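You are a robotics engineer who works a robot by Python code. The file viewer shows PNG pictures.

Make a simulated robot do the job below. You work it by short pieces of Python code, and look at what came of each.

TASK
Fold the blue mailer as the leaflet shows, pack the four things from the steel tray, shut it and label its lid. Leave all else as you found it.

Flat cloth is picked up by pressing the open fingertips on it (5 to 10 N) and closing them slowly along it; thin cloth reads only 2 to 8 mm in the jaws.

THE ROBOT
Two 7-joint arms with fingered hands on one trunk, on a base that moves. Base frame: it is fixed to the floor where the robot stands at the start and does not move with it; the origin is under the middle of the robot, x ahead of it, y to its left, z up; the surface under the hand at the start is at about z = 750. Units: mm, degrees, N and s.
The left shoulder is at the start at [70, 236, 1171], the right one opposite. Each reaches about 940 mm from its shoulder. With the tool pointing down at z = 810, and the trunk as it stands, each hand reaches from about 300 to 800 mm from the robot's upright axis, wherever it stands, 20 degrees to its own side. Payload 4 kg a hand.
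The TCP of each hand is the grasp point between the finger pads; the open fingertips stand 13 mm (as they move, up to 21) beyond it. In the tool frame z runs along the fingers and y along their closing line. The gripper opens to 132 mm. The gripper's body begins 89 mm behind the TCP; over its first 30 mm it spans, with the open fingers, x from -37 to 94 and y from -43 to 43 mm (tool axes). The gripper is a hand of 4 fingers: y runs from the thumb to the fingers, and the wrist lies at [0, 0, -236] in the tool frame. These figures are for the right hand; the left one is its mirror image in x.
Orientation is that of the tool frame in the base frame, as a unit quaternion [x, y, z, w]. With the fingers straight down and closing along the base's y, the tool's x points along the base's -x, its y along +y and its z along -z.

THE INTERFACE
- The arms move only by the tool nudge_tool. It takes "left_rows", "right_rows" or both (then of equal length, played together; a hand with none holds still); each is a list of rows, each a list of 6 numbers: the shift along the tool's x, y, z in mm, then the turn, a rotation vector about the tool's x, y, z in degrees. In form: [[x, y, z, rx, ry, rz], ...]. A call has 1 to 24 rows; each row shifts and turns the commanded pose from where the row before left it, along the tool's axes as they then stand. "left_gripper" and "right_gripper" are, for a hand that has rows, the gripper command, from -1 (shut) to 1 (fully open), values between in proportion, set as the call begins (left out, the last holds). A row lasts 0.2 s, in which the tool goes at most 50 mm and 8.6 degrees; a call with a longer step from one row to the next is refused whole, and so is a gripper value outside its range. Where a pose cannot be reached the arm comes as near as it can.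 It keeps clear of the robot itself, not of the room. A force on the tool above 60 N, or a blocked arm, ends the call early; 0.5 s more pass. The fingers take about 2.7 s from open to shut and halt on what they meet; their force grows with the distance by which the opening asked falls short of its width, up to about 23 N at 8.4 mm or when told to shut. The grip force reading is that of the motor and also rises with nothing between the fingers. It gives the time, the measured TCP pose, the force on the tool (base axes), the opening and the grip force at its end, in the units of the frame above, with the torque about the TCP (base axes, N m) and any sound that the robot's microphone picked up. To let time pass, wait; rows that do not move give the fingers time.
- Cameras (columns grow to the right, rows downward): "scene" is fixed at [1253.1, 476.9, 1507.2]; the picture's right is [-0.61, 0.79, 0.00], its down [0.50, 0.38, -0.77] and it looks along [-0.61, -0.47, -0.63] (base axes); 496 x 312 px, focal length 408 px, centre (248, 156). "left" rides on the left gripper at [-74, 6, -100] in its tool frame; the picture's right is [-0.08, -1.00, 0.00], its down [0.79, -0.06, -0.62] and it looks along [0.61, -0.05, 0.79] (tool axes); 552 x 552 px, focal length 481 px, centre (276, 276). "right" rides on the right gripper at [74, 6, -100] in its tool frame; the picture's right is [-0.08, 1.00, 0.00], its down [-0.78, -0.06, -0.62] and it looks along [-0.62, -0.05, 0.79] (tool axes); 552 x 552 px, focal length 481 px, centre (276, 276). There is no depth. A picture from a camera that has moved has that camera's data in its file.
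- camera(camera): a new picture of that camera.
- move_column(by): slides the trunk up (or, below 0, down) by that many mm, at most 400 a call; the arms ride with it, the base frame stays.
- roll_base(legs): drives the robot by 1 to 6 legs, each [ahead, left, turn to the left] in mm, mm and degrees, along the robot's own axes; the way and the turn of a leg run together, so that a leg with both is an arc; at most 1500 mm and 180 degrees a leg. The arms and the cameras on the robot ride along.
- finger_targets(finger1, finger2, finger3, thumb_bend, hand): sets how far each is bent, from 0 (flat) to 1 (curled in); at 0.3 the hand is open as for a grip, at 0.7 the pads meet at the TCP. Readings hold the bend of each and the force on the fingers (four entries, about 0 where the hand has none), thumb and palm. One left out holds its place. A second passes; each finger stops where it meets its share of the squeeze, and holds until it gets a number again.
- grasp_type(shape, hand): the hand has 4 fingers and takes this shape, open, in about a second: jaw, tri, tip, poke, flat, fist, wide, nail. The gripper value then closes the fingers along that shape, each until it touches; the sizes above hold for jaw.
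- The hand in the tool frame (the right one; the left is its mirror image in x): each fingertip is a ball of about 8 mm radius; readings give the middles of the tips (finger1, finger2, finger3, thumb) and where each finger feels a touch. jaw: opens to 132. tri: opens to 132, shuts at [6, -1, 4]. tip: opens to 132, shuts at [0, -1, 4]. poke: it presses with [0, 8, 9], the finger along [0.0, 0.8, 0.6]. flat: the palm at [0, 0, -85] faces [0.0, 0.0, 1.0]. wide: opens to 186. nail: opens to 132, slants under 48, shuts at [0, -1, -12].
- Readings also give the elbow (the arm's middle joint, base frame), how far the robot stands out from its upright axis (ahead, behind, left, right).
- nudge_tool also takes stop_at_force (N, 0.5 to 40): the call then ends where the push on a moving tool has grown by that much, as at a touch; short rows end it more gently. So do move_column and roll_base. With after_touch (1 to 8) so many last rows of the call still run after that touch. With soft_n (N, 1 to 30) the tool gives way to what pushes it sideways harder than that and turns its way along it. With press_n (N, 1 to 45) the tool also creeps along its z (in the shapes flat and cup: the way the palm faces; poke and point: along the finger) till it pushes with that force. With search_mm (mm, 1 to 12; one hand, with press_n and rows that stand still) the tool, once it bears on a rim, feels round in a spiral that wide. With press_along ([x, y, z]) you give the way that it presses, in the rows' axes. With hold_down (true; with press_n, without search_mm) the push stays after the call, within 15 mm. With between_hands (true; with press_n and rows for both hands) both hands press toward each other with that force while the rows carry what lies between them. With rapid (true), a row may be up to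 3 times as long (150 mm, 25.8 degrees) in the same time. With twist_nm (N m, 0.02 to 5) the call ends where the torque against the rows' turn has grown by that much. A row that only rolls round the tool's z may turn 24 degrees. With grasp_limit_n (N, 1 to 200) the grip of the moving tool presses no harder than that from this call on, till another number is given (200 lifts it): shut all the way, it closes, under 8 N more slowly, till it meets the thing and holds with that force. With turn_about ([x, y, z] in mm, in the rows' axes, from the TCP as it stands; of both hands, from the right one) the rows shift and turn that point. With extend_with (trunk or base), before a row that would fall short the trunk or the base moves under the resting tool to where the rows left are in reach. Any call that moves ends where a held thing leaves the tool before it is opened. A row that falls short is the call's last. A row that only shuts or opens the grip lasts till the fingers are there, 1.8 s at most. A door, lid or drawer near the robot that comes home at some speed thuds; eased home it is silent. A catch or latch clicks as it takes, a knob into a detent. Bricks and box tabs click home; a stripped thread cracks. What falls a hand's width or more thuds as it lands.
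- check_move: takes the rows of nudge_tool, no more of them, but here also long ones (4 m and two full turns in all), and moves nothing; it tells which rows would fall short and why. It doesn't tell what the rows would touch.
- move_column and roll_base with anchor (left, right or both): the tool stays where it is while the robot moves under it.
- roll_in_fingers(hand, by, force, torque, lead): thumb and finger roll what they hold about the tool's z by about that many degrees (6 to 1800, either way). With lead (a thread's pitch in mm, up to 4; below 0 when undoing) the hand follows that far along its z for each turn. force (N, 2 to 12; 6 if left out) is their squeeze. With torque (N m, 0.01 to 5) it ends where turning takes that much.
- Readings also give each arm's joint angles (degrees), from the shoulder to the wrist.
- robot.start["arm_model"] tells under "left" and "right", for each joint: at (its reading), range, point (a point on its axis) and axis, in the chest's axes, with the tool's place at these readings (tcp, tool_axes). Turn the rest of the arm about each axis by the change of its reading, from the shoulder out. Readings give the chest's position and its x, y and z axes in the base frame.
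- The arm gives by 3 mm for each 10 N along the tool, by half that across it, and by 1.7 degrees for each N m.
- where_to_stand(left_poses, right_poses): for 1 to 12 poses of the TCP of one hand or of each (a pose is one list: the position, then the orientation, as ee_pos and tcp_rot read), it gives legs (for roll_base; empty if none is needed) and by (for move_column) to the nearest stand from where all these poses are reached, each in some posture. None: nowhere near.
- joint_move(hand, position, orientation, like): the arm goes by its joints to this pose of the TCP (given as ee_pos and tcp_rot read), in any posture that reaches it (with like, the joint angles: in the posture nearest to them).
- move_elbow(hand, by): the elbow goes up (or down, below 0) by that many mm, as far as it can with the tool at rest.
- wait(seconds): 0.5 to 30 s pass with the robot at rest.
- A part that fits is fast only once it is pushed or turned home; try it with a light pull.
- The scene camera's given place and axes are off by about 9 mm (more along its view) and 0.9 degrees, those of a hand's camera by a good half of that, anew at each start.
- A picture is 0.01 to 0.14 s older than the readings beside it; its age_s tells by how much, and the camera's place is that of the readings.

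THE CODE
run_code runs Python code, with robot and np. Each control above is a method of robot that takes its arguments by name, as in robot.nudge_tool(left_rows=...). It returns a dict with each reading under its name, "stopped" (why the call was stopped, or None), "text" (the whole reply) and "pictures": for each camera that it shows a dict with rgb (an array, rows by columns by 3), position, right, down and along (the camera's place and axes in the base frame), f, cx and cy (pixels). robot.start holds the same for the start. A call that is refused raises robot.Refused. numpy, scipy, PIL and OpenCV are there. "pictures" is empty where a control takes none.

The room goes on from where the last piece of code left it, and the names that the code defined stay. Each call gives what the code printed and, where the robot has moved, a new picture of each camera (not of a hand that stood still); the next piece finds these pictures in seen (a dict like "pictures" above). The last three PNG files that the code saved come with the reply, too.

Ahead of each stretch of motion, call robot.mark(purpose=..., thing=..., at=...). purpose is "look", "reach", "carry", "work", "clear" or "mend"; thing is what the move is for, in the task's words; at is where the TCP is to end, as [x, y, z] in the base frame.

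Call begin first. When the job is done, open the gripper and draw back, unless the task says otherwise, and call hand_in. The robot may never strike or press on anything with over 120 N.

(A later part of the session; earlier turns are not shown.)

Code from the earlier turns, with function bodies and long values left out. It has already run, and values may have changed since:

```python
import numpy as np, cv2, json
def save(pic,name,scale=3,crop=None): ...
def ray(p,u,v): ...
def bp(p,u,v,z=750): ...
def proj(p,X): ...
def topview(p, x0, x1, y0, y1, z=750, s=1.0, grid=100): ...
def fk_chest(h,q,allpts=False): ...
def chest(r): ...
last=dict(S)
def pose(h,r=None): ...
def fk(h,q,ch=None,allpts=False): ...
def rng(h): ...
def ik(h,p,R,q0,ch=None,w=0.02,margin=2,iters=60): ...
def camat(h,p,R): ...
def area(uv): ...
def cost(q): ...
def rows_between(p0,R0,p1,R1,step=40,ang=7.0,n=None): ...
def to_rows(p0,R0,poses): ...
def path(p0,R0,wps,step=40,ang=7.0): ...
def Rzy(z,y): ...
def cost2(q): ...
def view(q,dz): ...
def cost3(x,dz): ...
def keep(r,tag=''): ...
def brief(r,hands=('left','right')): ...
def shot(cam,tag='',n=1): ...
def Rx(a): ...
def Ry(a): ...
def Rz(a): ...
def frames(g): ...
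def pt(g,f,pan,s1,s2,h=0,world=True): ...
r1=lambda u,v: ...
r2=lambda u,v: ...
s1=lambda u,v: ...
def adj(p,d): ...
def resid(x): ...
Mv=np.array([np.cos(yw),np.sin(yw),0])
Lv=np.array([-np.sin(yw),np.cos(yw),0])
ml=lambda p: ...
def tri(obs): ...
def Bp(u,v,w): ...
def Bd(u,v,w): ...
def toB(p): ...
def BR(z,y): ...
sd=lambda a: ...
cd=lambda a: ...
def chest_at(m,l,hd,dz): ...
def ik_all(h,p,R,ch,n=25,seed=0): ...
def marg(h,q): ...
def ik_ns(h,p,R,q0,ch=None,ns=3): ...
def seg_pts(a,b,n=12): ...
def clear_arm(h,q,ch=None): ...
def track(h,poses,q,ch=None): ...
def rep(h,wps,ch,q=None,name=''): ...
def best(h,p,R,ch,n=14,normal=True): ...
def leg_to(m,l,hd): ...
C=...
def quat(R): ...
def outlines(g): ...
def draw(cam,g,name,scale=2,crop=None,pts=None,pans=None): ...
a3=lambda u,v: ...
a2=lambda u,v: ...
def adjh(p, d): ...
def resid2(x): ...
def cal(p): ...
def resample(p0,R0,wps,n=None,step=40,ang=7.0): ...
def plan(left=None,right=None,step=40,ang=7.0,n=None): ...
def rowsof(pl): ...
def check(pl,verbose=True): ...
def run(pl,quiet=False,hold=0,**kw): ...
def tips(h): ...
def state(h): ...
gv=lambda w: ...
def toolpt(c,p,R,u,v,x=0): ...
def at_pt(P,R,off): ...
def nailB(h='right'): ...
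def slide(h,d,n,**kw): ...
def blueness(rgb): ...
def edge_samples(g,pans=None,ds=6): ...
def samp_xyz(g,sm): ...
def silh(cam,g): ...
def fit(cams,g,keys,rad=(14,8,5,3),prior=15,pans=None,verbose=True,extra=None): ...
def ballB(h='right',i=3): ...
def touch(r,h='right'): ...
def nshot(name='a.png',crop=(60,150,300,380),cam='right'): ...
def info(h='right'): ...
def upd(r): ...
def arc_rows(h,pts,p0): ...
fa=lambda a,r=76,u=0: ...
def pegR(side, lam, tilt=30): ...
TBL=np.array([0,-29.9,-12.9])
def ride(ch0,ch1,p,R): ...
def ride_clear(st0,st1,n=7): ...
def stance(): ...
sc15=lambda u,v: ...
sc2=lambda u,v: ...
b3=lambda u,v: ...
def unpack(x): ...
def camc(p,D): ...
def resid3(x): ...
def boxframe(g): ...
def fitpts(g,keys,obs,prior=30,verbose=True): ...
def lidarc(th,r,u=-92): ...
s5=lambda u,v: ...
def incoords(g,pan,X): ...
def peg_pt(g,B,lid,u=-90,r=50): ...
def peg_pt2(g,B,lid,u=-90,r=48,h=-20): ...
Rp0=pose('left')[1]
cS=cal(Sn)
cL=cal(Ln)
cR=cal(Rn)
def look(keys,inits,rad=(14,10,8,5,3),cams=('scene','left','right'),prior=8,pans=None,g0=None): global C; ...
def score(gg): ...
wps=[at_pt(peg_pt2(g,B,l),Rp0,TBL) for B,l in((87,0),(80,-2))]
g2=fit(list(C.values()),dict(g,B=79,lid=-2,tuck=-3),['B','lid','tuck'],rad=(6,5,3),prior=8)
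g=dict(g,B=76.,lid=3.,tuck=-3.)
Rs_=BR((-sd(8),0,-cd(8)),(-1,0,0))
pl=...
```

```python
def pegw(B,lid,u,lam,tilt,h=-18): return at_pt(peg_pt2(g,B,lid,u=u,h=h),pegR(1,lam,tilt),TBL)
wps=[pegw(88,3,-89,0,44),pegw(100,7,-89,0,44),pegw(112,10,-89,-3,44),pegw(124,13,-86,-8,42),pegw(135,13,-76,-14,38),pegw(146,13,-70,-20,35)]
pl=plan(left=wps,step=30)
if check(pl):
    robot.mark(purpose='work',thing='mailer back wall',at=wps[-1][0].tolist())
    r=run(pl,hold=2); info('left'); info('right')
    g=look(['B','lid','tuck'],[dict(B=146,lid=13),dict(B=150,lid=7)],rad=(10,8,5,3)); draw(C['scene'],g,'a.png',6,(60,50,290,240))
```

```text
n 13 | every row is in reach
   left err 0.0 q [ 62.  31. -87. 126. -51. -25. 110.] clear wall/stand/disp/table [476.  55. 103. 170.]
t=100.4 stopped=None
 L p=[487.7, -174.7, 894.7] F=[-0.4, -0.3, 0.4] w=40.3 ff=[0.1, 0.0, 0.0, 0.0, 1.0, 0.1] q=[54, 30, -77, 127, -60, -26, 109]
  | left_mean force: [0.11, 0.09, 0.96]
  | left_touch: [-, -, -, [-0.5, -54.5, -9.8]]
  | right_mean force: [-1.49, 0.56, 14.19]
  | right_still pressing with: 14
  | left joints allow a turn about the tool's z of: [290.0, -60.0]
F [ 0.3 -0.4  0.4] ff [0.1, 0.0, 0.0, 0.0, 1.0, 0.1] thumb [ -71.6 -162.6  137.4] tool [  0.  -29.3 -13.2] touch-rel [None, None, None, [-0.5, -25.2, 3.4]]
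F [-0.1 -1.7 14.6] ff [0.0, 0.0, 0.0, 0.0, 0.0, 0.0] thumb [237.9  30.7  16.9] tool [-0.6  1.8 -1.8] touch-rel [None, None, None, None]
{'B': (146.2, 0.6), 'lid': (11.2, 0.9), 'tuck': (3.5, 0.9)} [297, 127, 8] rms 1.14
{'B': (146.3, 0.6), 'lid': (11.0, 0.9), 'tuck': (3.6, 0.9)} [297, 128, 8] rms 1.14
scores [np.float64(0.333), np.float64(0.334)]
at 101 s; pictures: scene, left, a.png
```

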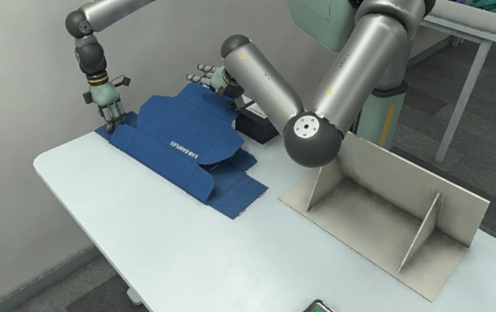

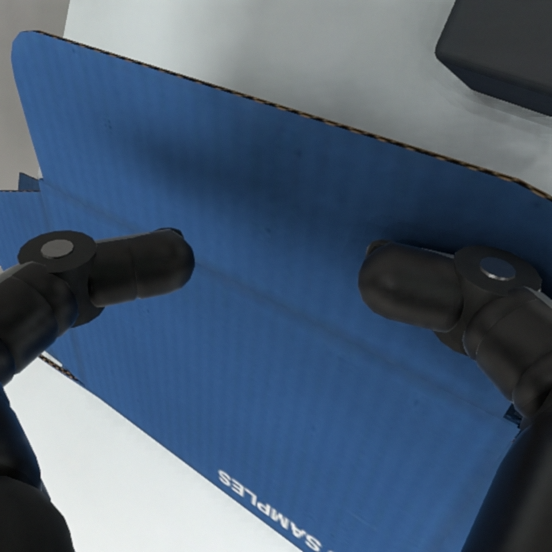

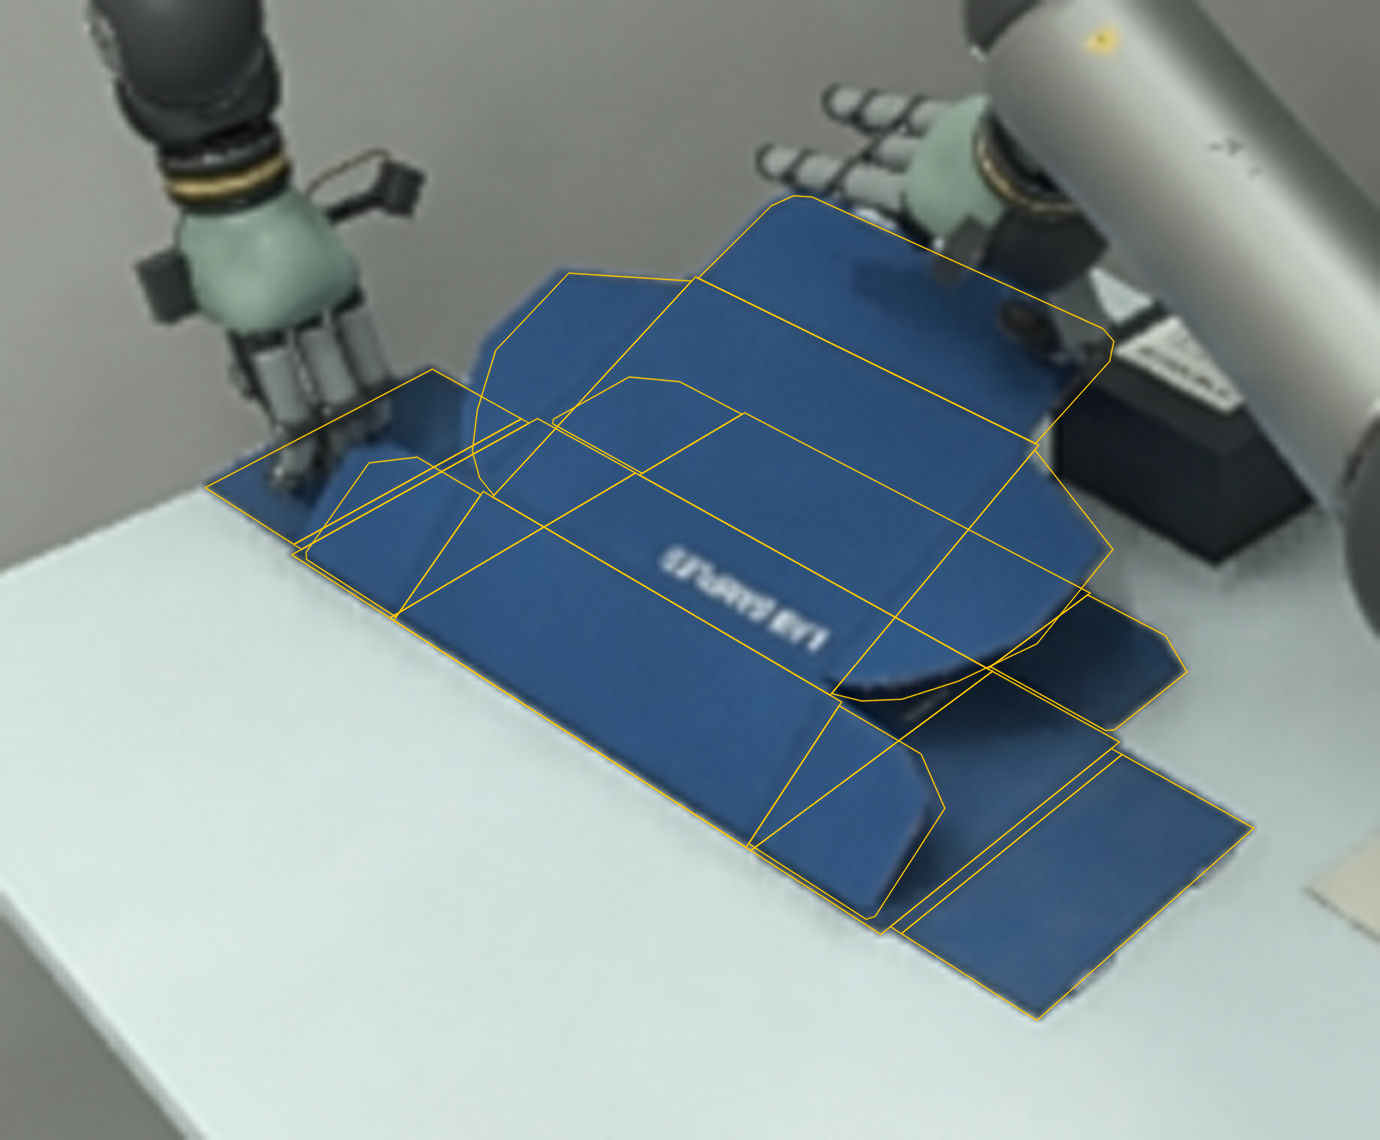

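```python
s6=lambda u,v:(60+u/6,50+v/6); cS=C['scene']
g=fitpts(g,['B','lid'],[(cS,'eBL','eh','Le',s6(928,806)),(cS,'eBL','H-2','ec',s6(905,748)),(cS,'lid','-al',0,s6(830,680)),(cS,'eBR','eh','Le',s6(350,452)),(cS,'eBR','H-2','ec',s6(398,445)),(cS,'lid','-al','Ll',s6(1036,445)),(cS,'lid','al','Ll',s6(697,278))])
g['tuck']=-3.
wps=[pegw(135,13,-76,-14,38),pegw(124,11,-86,-8,42),pegw(112,7,-89,-3,44),pegw(100,3,-89,0,44),pegw(90,0,-89,0,44),pegw(84,-2,-89,0,44)]
robot.mark(purpose='clear',thing='mailer lid',at=wps[-1][0].tolist())
r=run(plan(left=wps,step=32),hold=1); info('left')
g2=look(['B','lid','tuck'],[dict(B=86,lid=0),dict(B=90,lid=-4)],rad=(10,8,5,3)); draw(C['scene'],g2,'a.png',6,(60,40,290,240));print(incoords(g2,'tuck',tips('left')))
```

```text
{'B': (135.5, 1.5), 'lid': (25.7, 2.1)} rms 1.33
t=104.1 stopped=None
 L p=[783.8, -168.5, 1033.2] F=[-0.3, -0.6, 0.4] w=40.2 ff=[0.0, 0.0, 0.0, 0.0, 0.1, 0.0] q=[71, 47, -64, 110, -62, -4, 83]
  | right_still pressing with: 14
  | left joints allow a turn about the tool's z of: [260.0, -90.0]
F [ 0.6 -0.3  0.4] ff [0.0, 0.0, 0.0, 0.0, 0.1, 0.0] thumb [-88.6 135.  269.7] tool [  0.1 -29.8 -12.2] touch-rel [None, None, None, None]
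{'B': (57.7, 0.4), 'lid': (39.4, 1.3), 'tuck': (-22.4, 2.9)} [402, 0, 9] rms 1.17
{'B': (56.8, 0.2), 'lid': (52.7, 0.9), 'tuck': (-48.7, 1.9)} [478, 0, 9] rms 0.95
scores [np.float64(0.756), np.float64(1.636)]
[[  7.2 137.2  25.6]
 [-46.5  96.7  -8.5]
 [  6.4 151.6 -17.6]
 [-88.6  59.1 -19.2]]
at 105 s; pictures: scene, left, a.png
```

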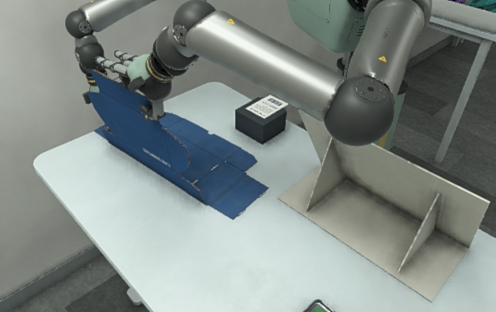

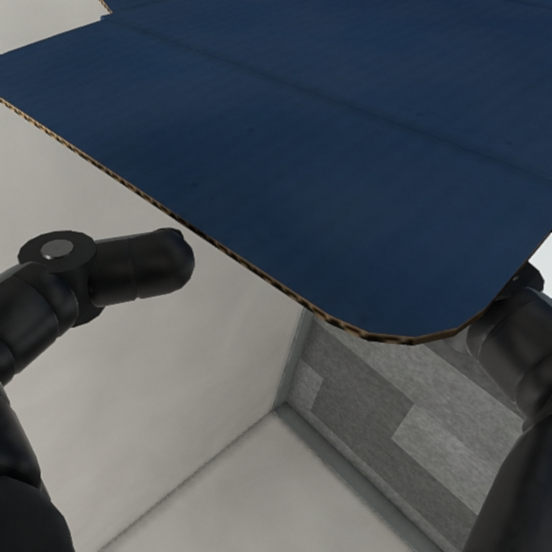

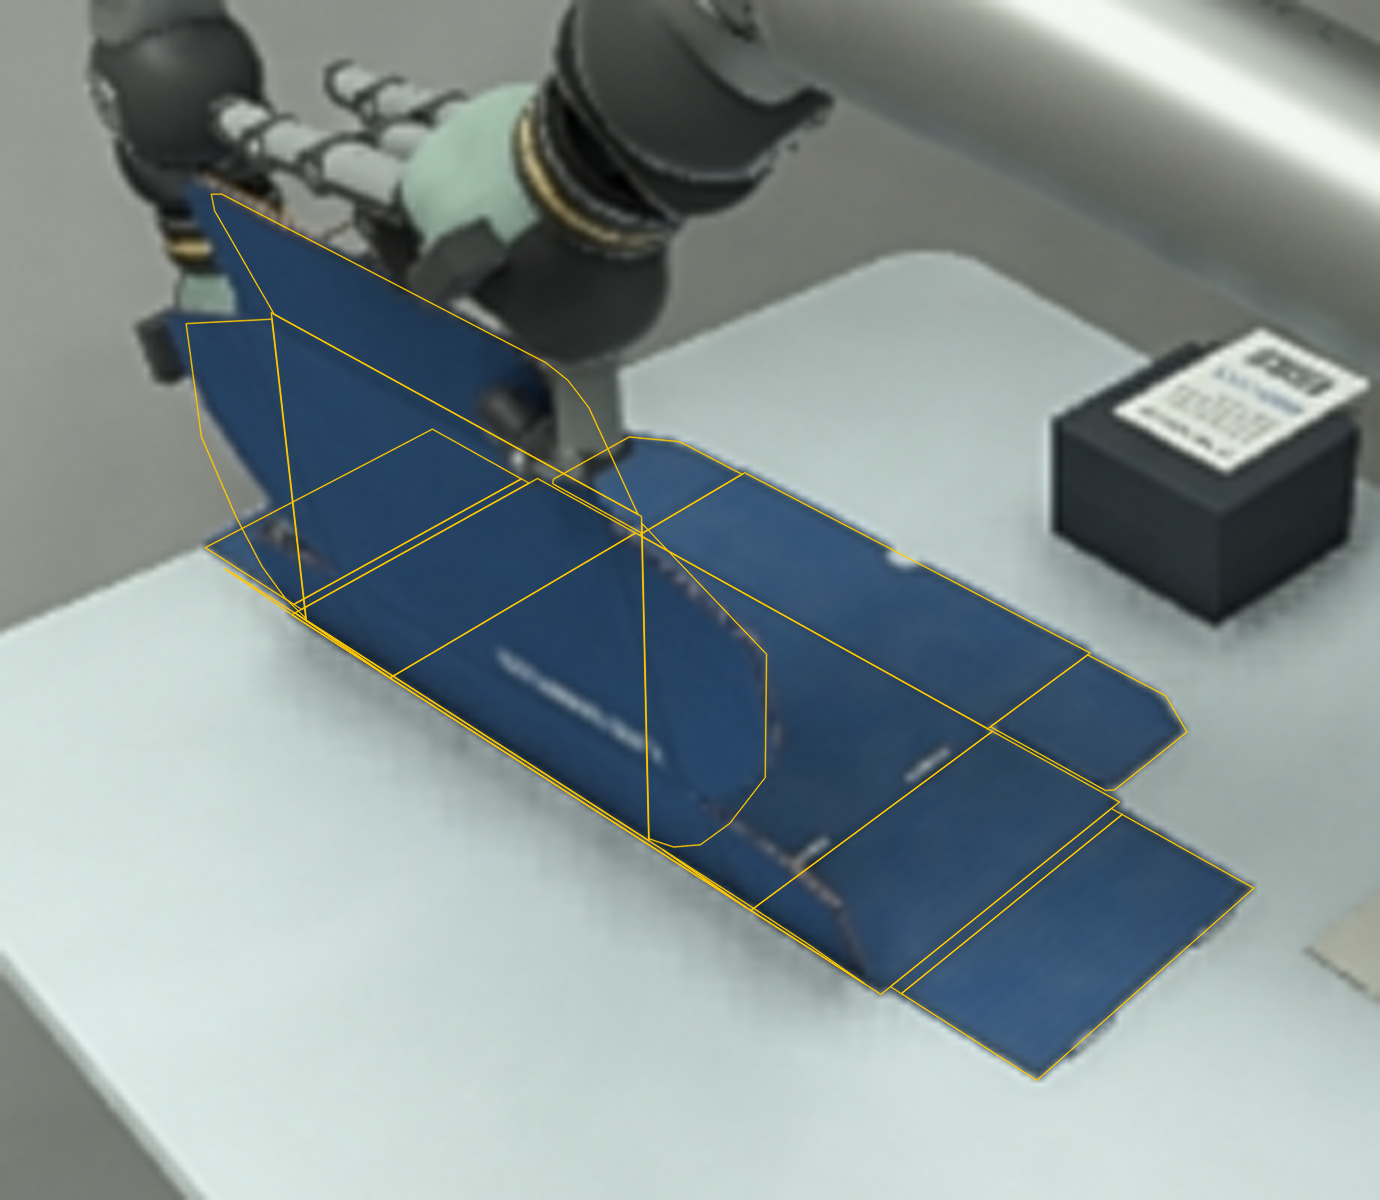

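```python
s6=lambda u,v:(60+u/6,40+v/6); cS=C['scene']; cL=C['left']
g=fitpts(dict(g,B=84,lid=0),['B','lid','tuck'],[(cS,'eBL','eh','Le',s6(841,905)),(cS,'eBL','H-2','ec',s6(795,862)),(cS,'lid','-al',0,s6(690,795)),(cS,'wR','w2','Lw',s6(168,318)),(cS,'wL','w2','Lw',s6(760,650)),(cS,'lid','al','Ll',s6(240,316)),(cS,'tuck','al-10','Lt-4',s6(195,180)),(cL,'lid','al','Ll',(112,12))])
print(incoords(g,'tuck',tips('left'))); draw(cL,g,'a.png',1.5)
```

```text
{'B': (76.8, 1.1), 'lid': (7.3, 1.8), 'tuck': (-5.1, 2.9)} rms 1.95
[[  7.2 126.6  24.9]
 [-46.5  83.5  -6.1]
 [  6.4 137.7 -19.2]
 [-88.6  45.3 -13.8]]
at 105 s; pictures: a.png
```

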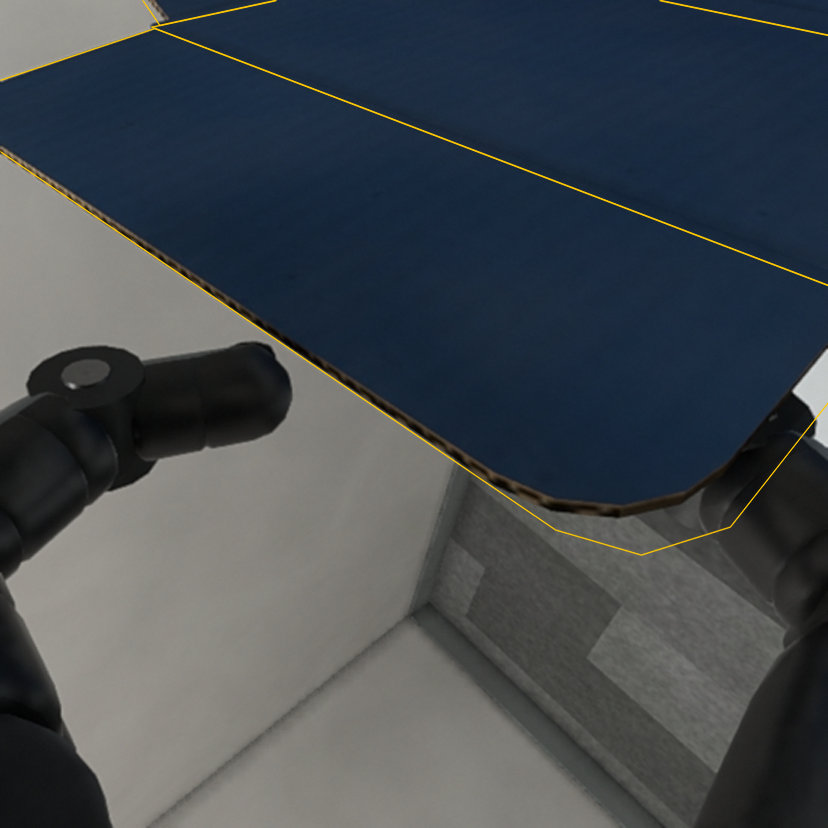

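```python
Rlv=BR((sd(6),0,-cd(6)),(1,0,0)); Rf35=BR((0,sd(35),-cd(35)),(0,1,0))
pL,RL=pose('left'); pR,RR=pose('right')
robot.mark(purpose='clear',thing='mailer lid',at=Bp(-60,70,345).tolist())
pl=plan(left=[(pL+Bd(-5,8,58),None,20),(Bp(-62,85,345),pegR(1,0,30))],right=[(pR+Bd(-10,-40,70),None)])
if check(pl,False):
    r=run(pl,quiet=True); print(r['stopped'])
    r=upd(robot.grasp_type(shape='nail',hand='right'))
    pl=plan(left=[(Bp(-60,60,300),pegR(1,0,18)),(Bp(-60,65,215),Rlv)],right=[(Bp(170,-110,100),BR((0,0.3,-1),(-0.7,0.7,0))),(Bp(88,-170,75),Rf35)])
    if check(pl):
        robot.mark(purpose='reach',thing='mailer lid and front wall',at=Bp(88,-170,75).tolist())
        r=run(pl,right_gripper=gv(40)); state('left'); state('right')
        C={k:cal(shot(k,'w',3 if k=='scene' else 1)) for k in('scene','left','right')}; draw(C['scene'],g,'a.png',6,(60,40,290,240))
```

```text
None
n 14 | every row is in reach
   left err 0.0 q [ 111.   16. -116.  100.  -61.   14.  112.] clear wall/stand/disp/table [477. 190. 291. 266.]
   right err 0.0 q [  55.   77. -106.  138.   -9.  -44.   79.] clear wall/stand/disp/table [ 16. 332.  60. 110.]
t=111.9 stopped=None
 L p=[719.7, -165.1, 965.7] F=[0.0, -0.1, -0.6] w=40.2 ff=[0.1, 0.0, 0.0, 0.0, 0.0, 0.0] q=[105, 18, -107, 99, -69, 10, 108]
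 R p=[476.1, -302.3, 826.4] F=[-0.2, 0.8, -0.3] w=39.3 ff=[0.1, 0.1, 0.1, 0.0, 0.0, 0.2] q=[50, 78, -99, 139, -12, -45, 80]
  | left joints allow a turn about the tool's z of: [300.0, -60.0]
  | right joints allow a turn about the tool's z of: [90.0, -250.0]
left tcpB [-59.4  70.8 214. ] tipsB [[38.7, 47.7, 233.2], [-33.1, 70.3, 228.1], [39.8, 93.1, 236.1], [-90.3, 70.9, 222.9]] bend [0.03, 0.62, 0.02, 0.43] clear [477. 202. 294. 268.]
right tcpB [  87.9 -166.9   74.7] tipsB [[64.6, -90.9, 139.6], [87.8, -150.6, 100.0], [110.4, -90.7, 140.0], [88.6, -198.5, 68.4]] bend [0.02, 0.62, 0.03, 0.43] clear [ 22. 331.  61. 112.]
at 112 s; pictures: scene, right, left, a.png
```

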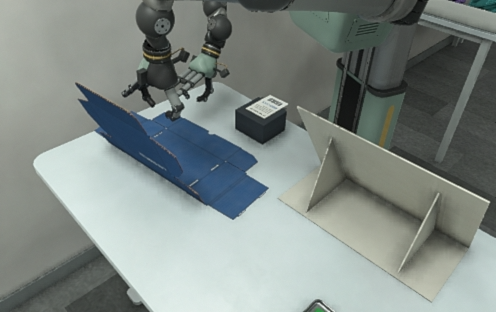

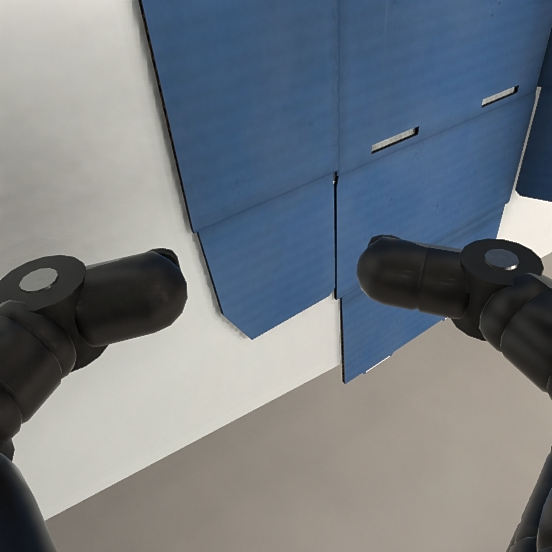

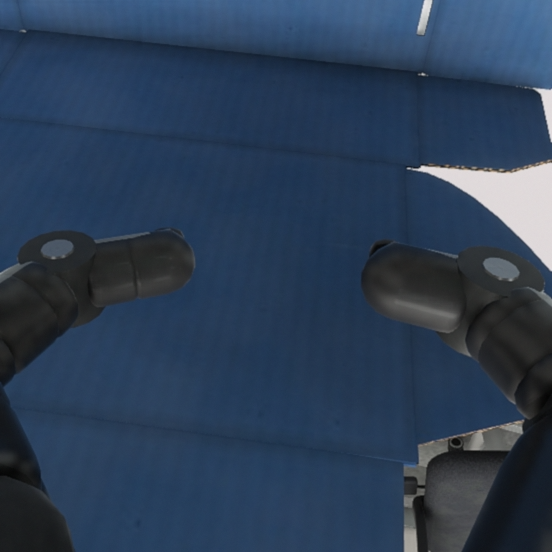

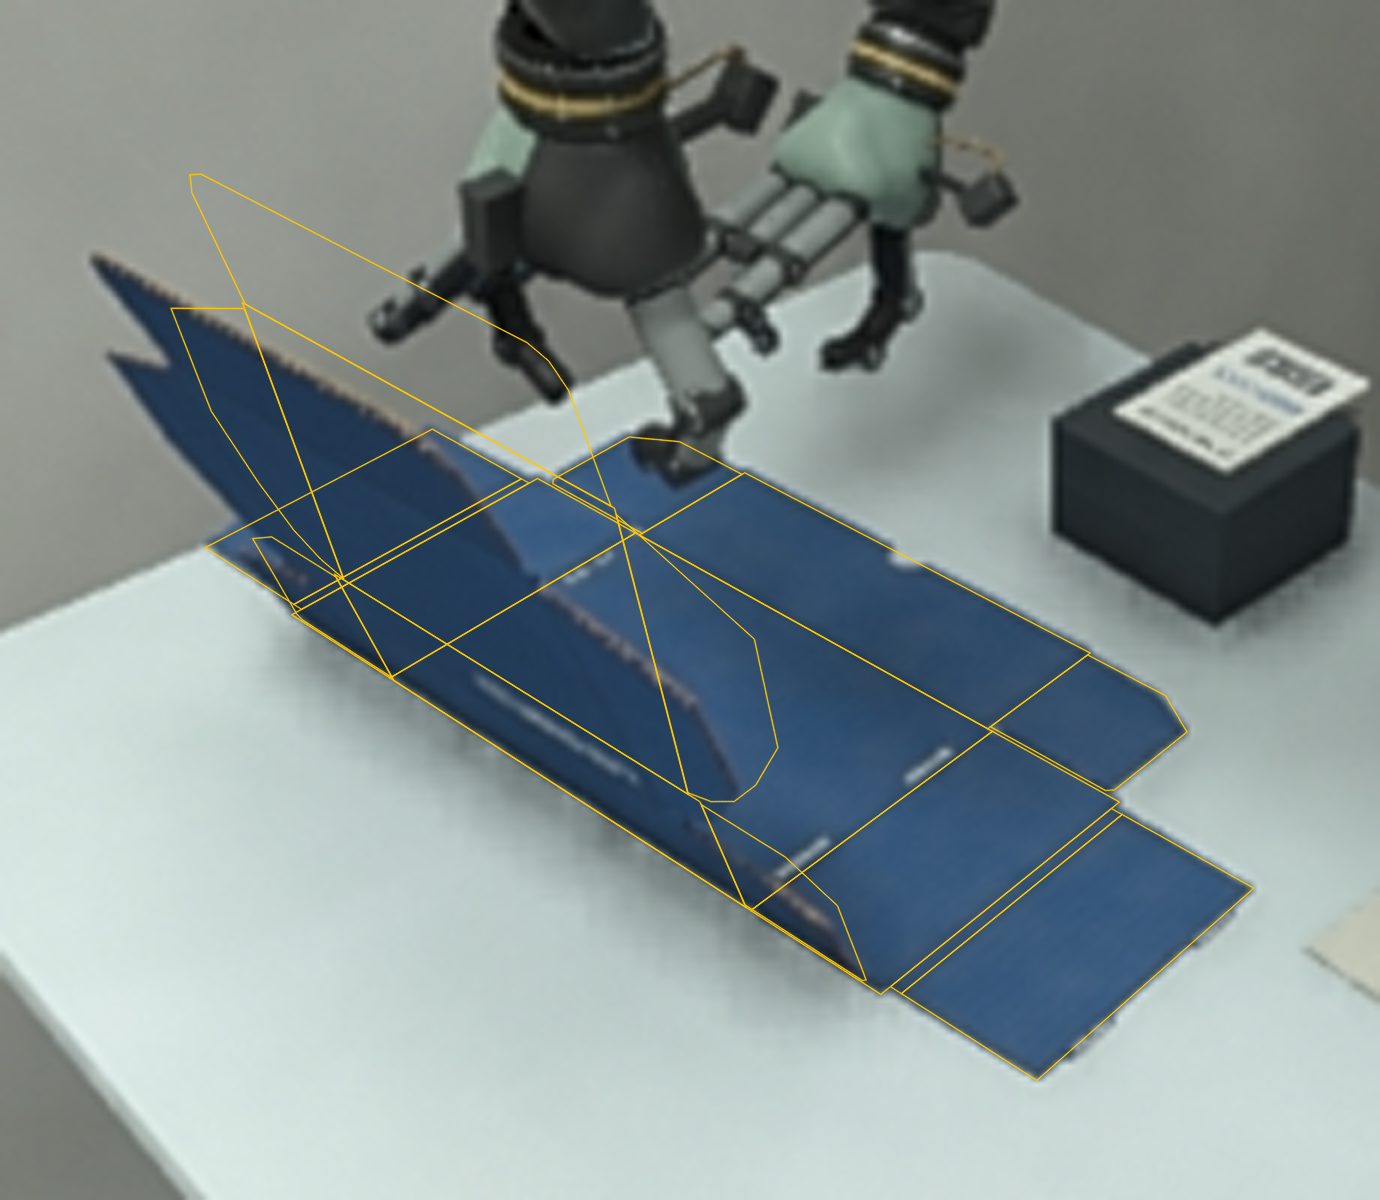

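```python
cS=C['scene']; cL=C['left']; cR=C['right']
g=fitpts(dict(g,B=70,lid=0),['x','y','yaw','B','lid','tuck'],[(cS,'eBL','eh','Le',s6(828,922)),(cS,'wR','w2','Lw',s6(107,355)),(cS,'wL','w2','Lw',s6(692,700)),(cS,'lid','al','Ll',s6(168,366)),(cS,'lid','-al','Ll',s6(528,578)),(cS,'tuck','al-10','Lt-4',s6(93,258)),(cS,'L2','-bi','Hi',s6(1253,888)),(cS,'L2','bi','Hi',s6(1037,1080)),
(cL,'base','-af','b',(420,72)),(cL,'base','af','b',(24,30)),(cL,'lid','-al',0,(408,168)),(cL,'lid','-al','Ll',(417,463)),(cL,'eBL','H-2','ec',(512,171)),(cR,'F','af','H',(193,231)),(cR,'base','a','-b',(337,178)),(cR,'R2','-bi','Hi',(344,383))])
def tilted(g,p,dB=0,dl=0):
    # blank pitched about its back crease, front up
    gg=dict(g,pitch=-p,B=g['B']+dB,lid=g['lid']+dl); O0=pt(g,frames(g),'B',0,0); O1=pt(gg,frames(gg),'B',0,0); d=O0-O1
    gg.update(x=gg['x']+d[0],y=gg['y']+d[1],z=gg['z']+d[2]); return gg
print(incoords(g,'lid',tips('left')))
for p in (0,6,10):
    gg=tilted(g,p,-9,-3); print(p,toB(pt(gg,frames(gg),'lid',40,130,9)),toB(pt(gg,frames(gg),'F',85,76)))
```

```text
{'x': (642.7, 0.6), 'y': (-221.1, 0.5), 'yaw': (-2.4, 0.2), 'B': (67.5, 1.2), 'lid': (4.7, 1.7), 'tuck': (-2.7, 2.5)} rms 1.08
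[[ 38.9 137.5 104.1]
 [-32.9 139.6  81.1]
 [ 40.  154.1  61.8]
 [-90.1 134.8  78.9]]
0 [ 40.  176.1 182.3] [  85.  -155.4    0. ]
6 [ 40.  194.6 171.2] [  85.  -154.2   24.6]
10 [ 40.  206.3 162.7] [  85.  -151.9   40.8]
at 112 s; pictures: none, as the robot has not moved
```

```python
fL=np.array(last['left_fingertips'][2]); tR=np.array(last['right_fingertips'][3])
pl=plan(left=[at_pt(Bp(40,138,203),Rlv,fL)+(30,),at_pt(Bp(40,175,184),Rlv,fL)+(14,),at_pt(Bp(40,203,165),Rlv,fL)+(12,)],right=[at_pt(Bp(88,-176,15),Rf35,tR)])
if check(pl):
    robot.mark(purpose='work',thing='mailer (tip it by the lid)',at=pl['left'][-1][0].tolist())
    r=run(pl); state('right')
    C={k:cal(shot(k,'w',3 if k=='scene' else 1)) for k in('scene','left','right')}; gt=tilted(g,9,-9,-3); draw(C['scene'],gt,'a.png',6,(40,40,290,240))
```

```text
n 8 | every row is in reach
   left err 0.0 q [ 101.   14. -121.   76.  -59.   17.   92.] clear wall/stand/disp/table [480. 193. 298. 195.]
   right err 0.0 q [  46.   70. -101.  129.   -4.  -43.   74.] clear wall/stand/disp/table [ 23. 328.  26.  56.]
t=114.0 stopped=None
 L p=[823.8, -171.2, 895.1] F=[0.1, -0.7, 0.6] w=40.2 ff=[0.1, 0.0, 0.0, 0.0, 0.0, 0.0] q=[99, 16, -116, 76, -63, 13, 90]
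 R p=[494.1, -301.2, 773.9] F=[0.5, -0.2, -0.5] w=39.3 ff=[0.0, 0.0, 0.1, 0.1, 0.1, 0.0] q=[46, 70, -100, 130, -4, -44, 74]
  | left joints allow a turn about the tool's z of: [280.0, -90.0]
  | right joints allow a turn about the tool's z of: [100.0, -250.0]
right tcpB [  86.3 -145.1   22.2] tipsB [[62.9, -69.1, 87.0], [86.1, -128.9, 47.5], [108.7, -69.0, 87.5], [86.1, -175.9, 15.5]] bend [0.02, 0.62, 0.03, 0.43] clear [ 29. 326.  25.  59.]
at 114 s; pictures: scene, right, left, a.png
```

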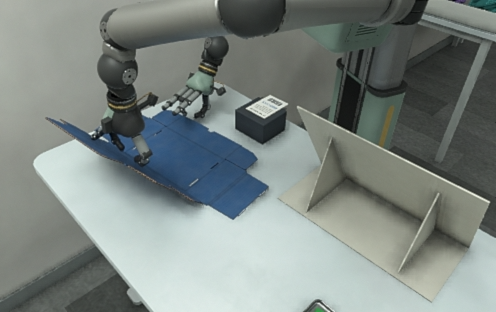

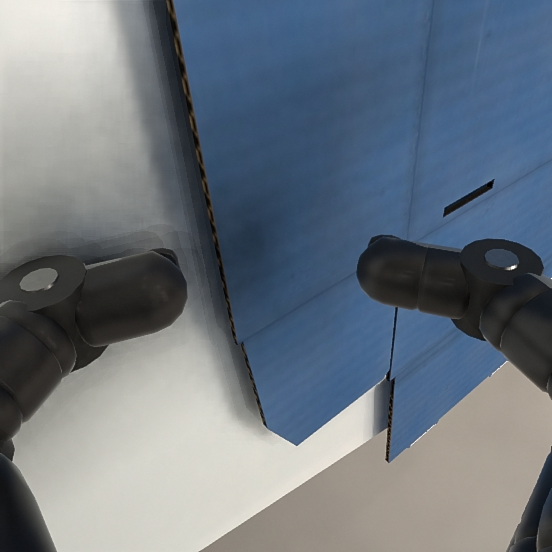

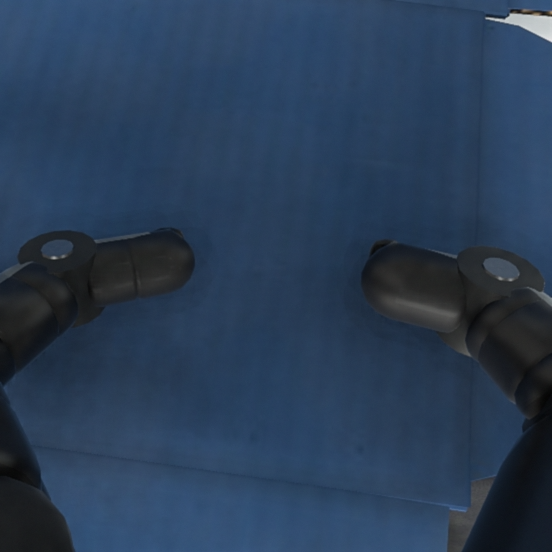

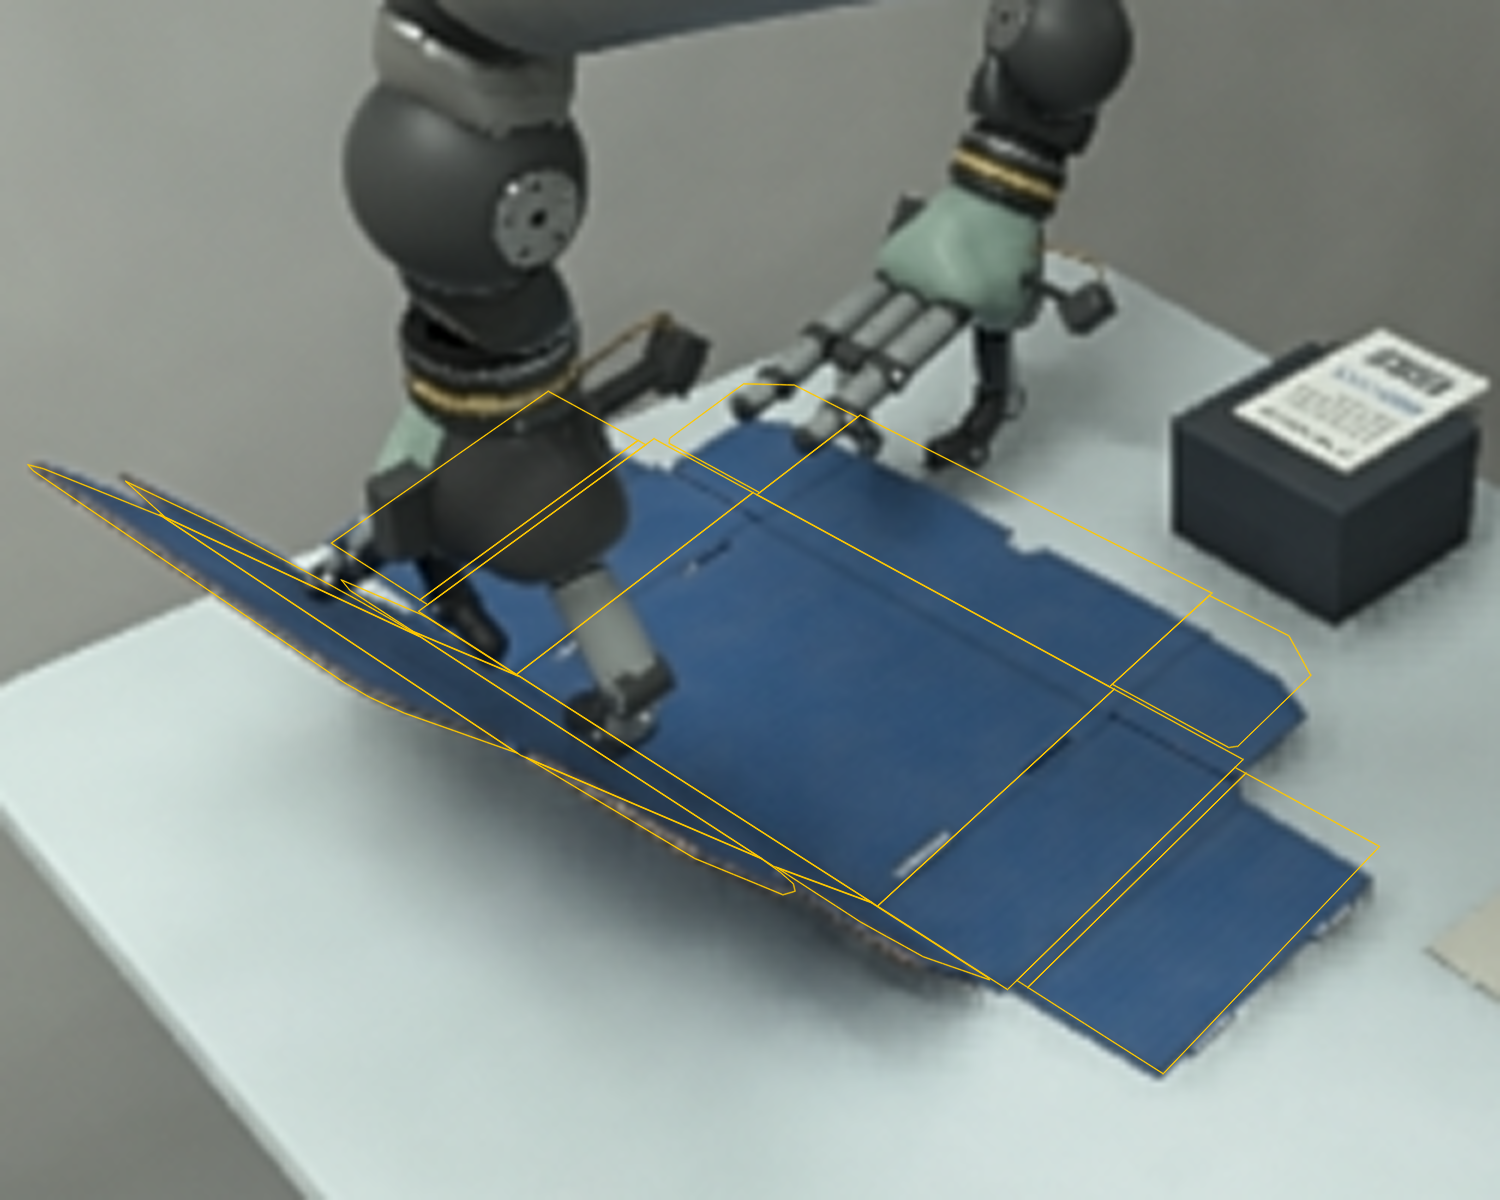

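```python
def fit_tilt(p0):
    best_=None
    for p in np.arange(0,12,1.5):
        gg=tilted(g,p,-14,-3); 
    gg=fit([C['scene'],C['right']],tilted(g,p0,-14,-3),['x','y','z','yaw','pitch'],rad=(14,10,6,3),prior=6,pans=['F','eFR','eFL','R2','L2','L','R'])
    print('edge',toB(pt(gg,frames(gg),'F',85,76))); return gg
fit_tilt(3)
pl=plan(left=[at_pt(Bp(40,217,154),Rlv,fL)],right=[at_pt(Bp(88,-174,13),Rf35,tR)],n=3)
r=run(pl,quiet=True,hold=1); print(r['stopped'])
C={k:cal(shot(k,'w',3 if k=='scene' else 1)) for k in('scene','right')}; gt=fit_tilt(7); draw(C['right'],gt,'a.png',1.5); state('right')
```

```text
{'x': (646.6, 0.3), 'y': (-221.1, 0.5), 'z': (756.7, 0.3), 'yaw': (-2.8, 0.1), 'pitch': (-2.9, 0.1)} [145, 37] rms 0.83
edge [  83.9 -151.9   13. ]
None
{'x': (646.2, 0.2), 'y': (-221.4, 0.5), 'z': (762.9, 0.3), 'yaw': (-2.7, 0.1), 'pitch': (-7.7, 0.1)} [134, 40] rms 1.05
edge [  84.4 -151.    32.1]
right tcpB [  88.1 -142.3   20.2] tipsB [[64.6, -65.9, 84.6], [87.9, -125.8, 45.4], [110.4, -65.7, 85.0], [88.0, -173.1, 13.7]] bend [0.02, 0.62, 0.03, 0.44] clear [ 30. 328.  27.  57.]
at 115 s; pictures: scene, left, a.png
```

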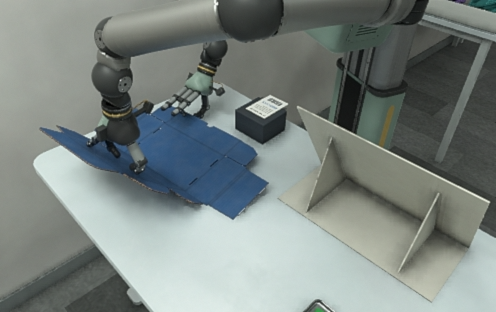

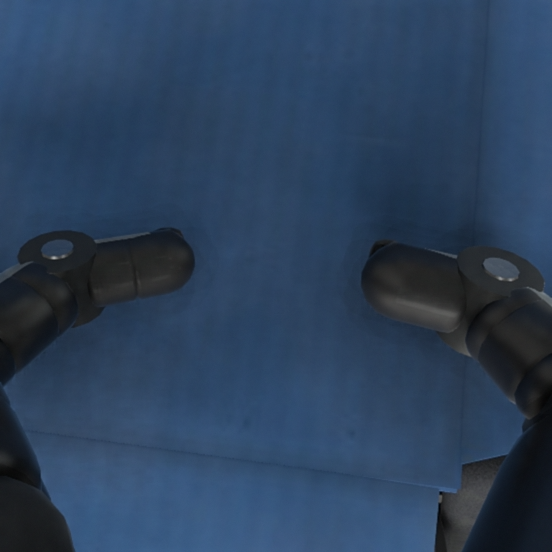

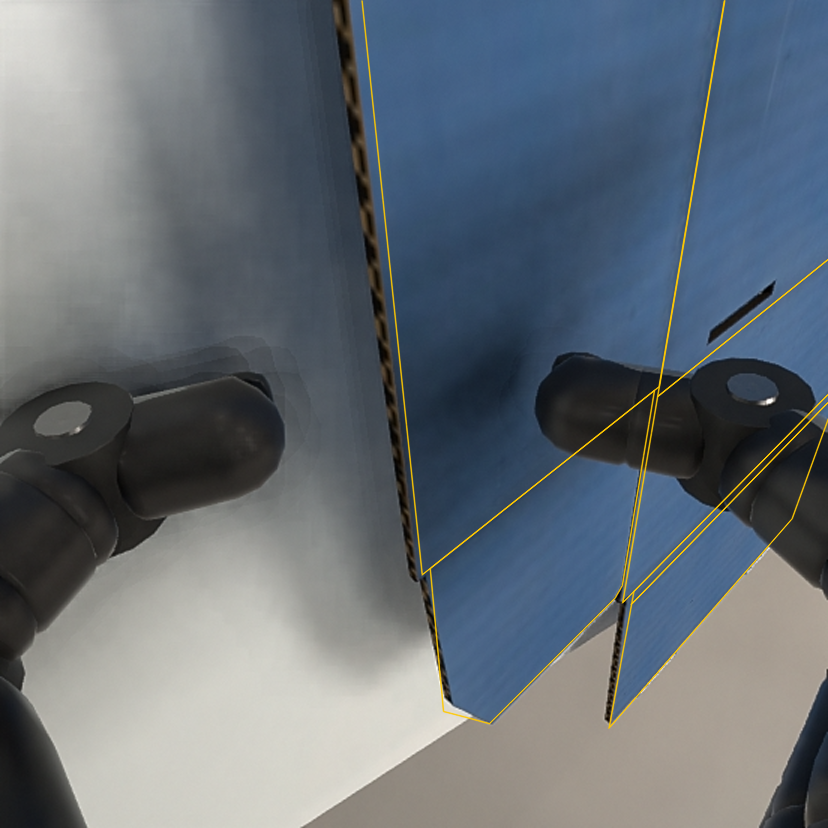

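```python
g.update(x=644.5,yaw=-2.6)
robot.mark(purpose='reach',thing='mailer front wall',at=Bp(94,-102,20).tolist())
r=run(plan(right=[at_pt(Bp(94,-133,13.5),Rf35,tR)],n=3),quiet=True); print(r['stopped']); info()
Rl0=BR((0,0,-1),(1,0,0))
pl=plan(left=[(Bp(-58,120,150),Rlv,25),(Bp(-55,45,100),Rl0),(Bp(-52,18,22),Rl0,25)])
if check(pl):
    robot.mark(purpose='work',thing='mailer base (hold down)',at=Bp(-52,18,2).tolist())
    r=run(pl,quiet=True); print(r['stopped']); info(); state('left')
    r=slide('left',(0,0,-22),4,stop_at_force=10); print(r['stopped']); info('left'); state('left')
    r=upd(robot.nudge_tool(left_rows=[[0]*6]*3,press_n=22,hold_down=True)); info('left'); state('left'); info()
```

```text
None
F [-0.3 -2.6  8.9] ff [0.0, 0.0, 0.0, 0.1, 8.6, 0.1] thumb [  95.7 -132.1   16.1] tool [  0.3 -29.7 -12.8] touch-rel [None, None, None, [-0.5, -25.8, 1.8]]
n 9 | every row is in reach
   left err 0.0 q [  88.    4. -121.   86.  -59.    0.  110.] clear wall/stand/disp/table [454. 160. 149.  74.]
None
F [ 1.  -1.   7.1] ff [0.1, 0.0, 0.0, 0.0, 7.1, 0.1] thumb [  96.  -130.4   16.6] tool [  0.1 -29.3 -13.6] touch-rel [None, None, None, [-0.3, -24.8, 4.1]]
left tcpB [-51.7  15.6  24.6] tipsB [[47.8, -7.1, 34.0], [-24.2, 15.2, 36.0], [49.1, 38.3, 36.6], [-81.6, 15.7, 36.6]] bend [0.03, 0.62, 0.02, 0.43] clear [456. 158. 146.  78.]
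None
F [-0.8 -0.9  6.7] ff [0.7, 2.9, 0.0, 0.0, 3.5, 0.1] thumb [-80.6  17.1  16.5] tool [ -0.3 -29.8 -13.3] touch-rel [[-0.2, 0.7, 7.3], [-4.8, -3.1, 8.7], None, [-4.5, 5.6, 9.5]]
left tcpB [-50.7  17.3   3.5] tipsB [[51.1, -6.6, 15.9], [-23.2, 16.9, 15.0], [50.2, 39.7, 15.6], [-80.6, 17.1, 16.5]] bend [0.01, 0.62, 0.02, 0.43] clear [455. 150. 144.  58.]
F [-1.5 -2.  18.5] ff [0.1, 8.8, 0.0, 0.0, 10.3, 0.0] thumb [-81.   16.1  13.7] tool [ -0.3 -29.8 -13.3] touch-rel [None, [-6.0, -5.1, 7.7], None, [-2.4, 3.0, 9.5]]
left tcpB [-51.   16.4   0.6] tipsB [[51.9, -6.5, 12.9], [-22.7, 16.5, 12.8], [49.7, 39.2, 12.6], [-81.0, 16.1, 13.7]] bend [0.0, 0.62, 0.02, 0.43] clear [455. 149. 143.  56.]
F [0.2 3.  8.1] ff [0.0, 0.0, 0.1, 0.0, 19.6, 0.1] thumb [  95.2 -129.1   14. ] tool [  0.7 -29.7 -10.7] touch-rel [None, None, None, [-0.3, -25.4, 0.7]]
at 121 s; pictures: scene, right, left
```

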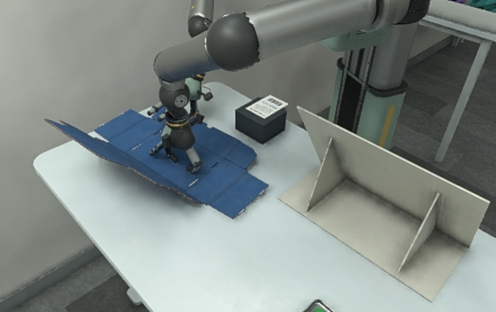

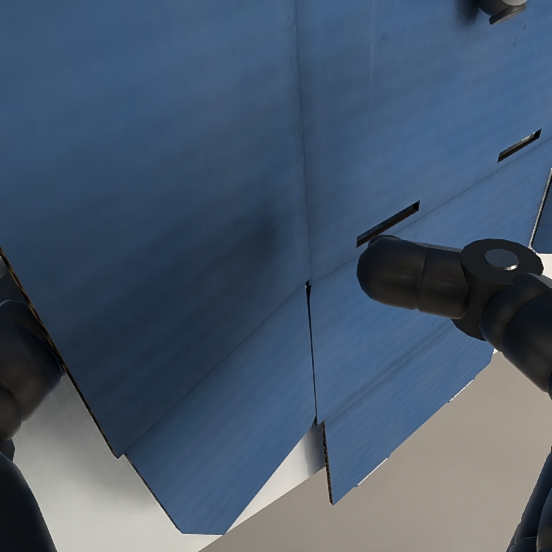

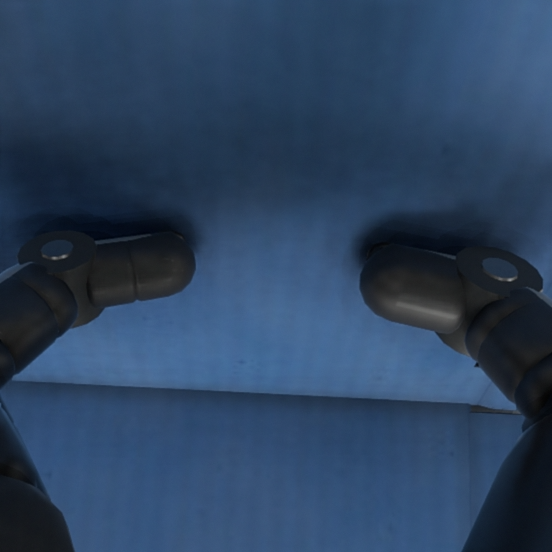

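```python
C={k:cal(shot(k,'w',3 if k=='scene' else 1)) for k in('scene','left','right')}; cS=C['scene']; cL=C['left']; cR=C['right']
draw(cS,dict(g,B=55,F=20),'a.png',6,(40,40,290,240)); save(cR,'b.png',2)
```

```text
at 121 s; pictures: a.png, b.png
```

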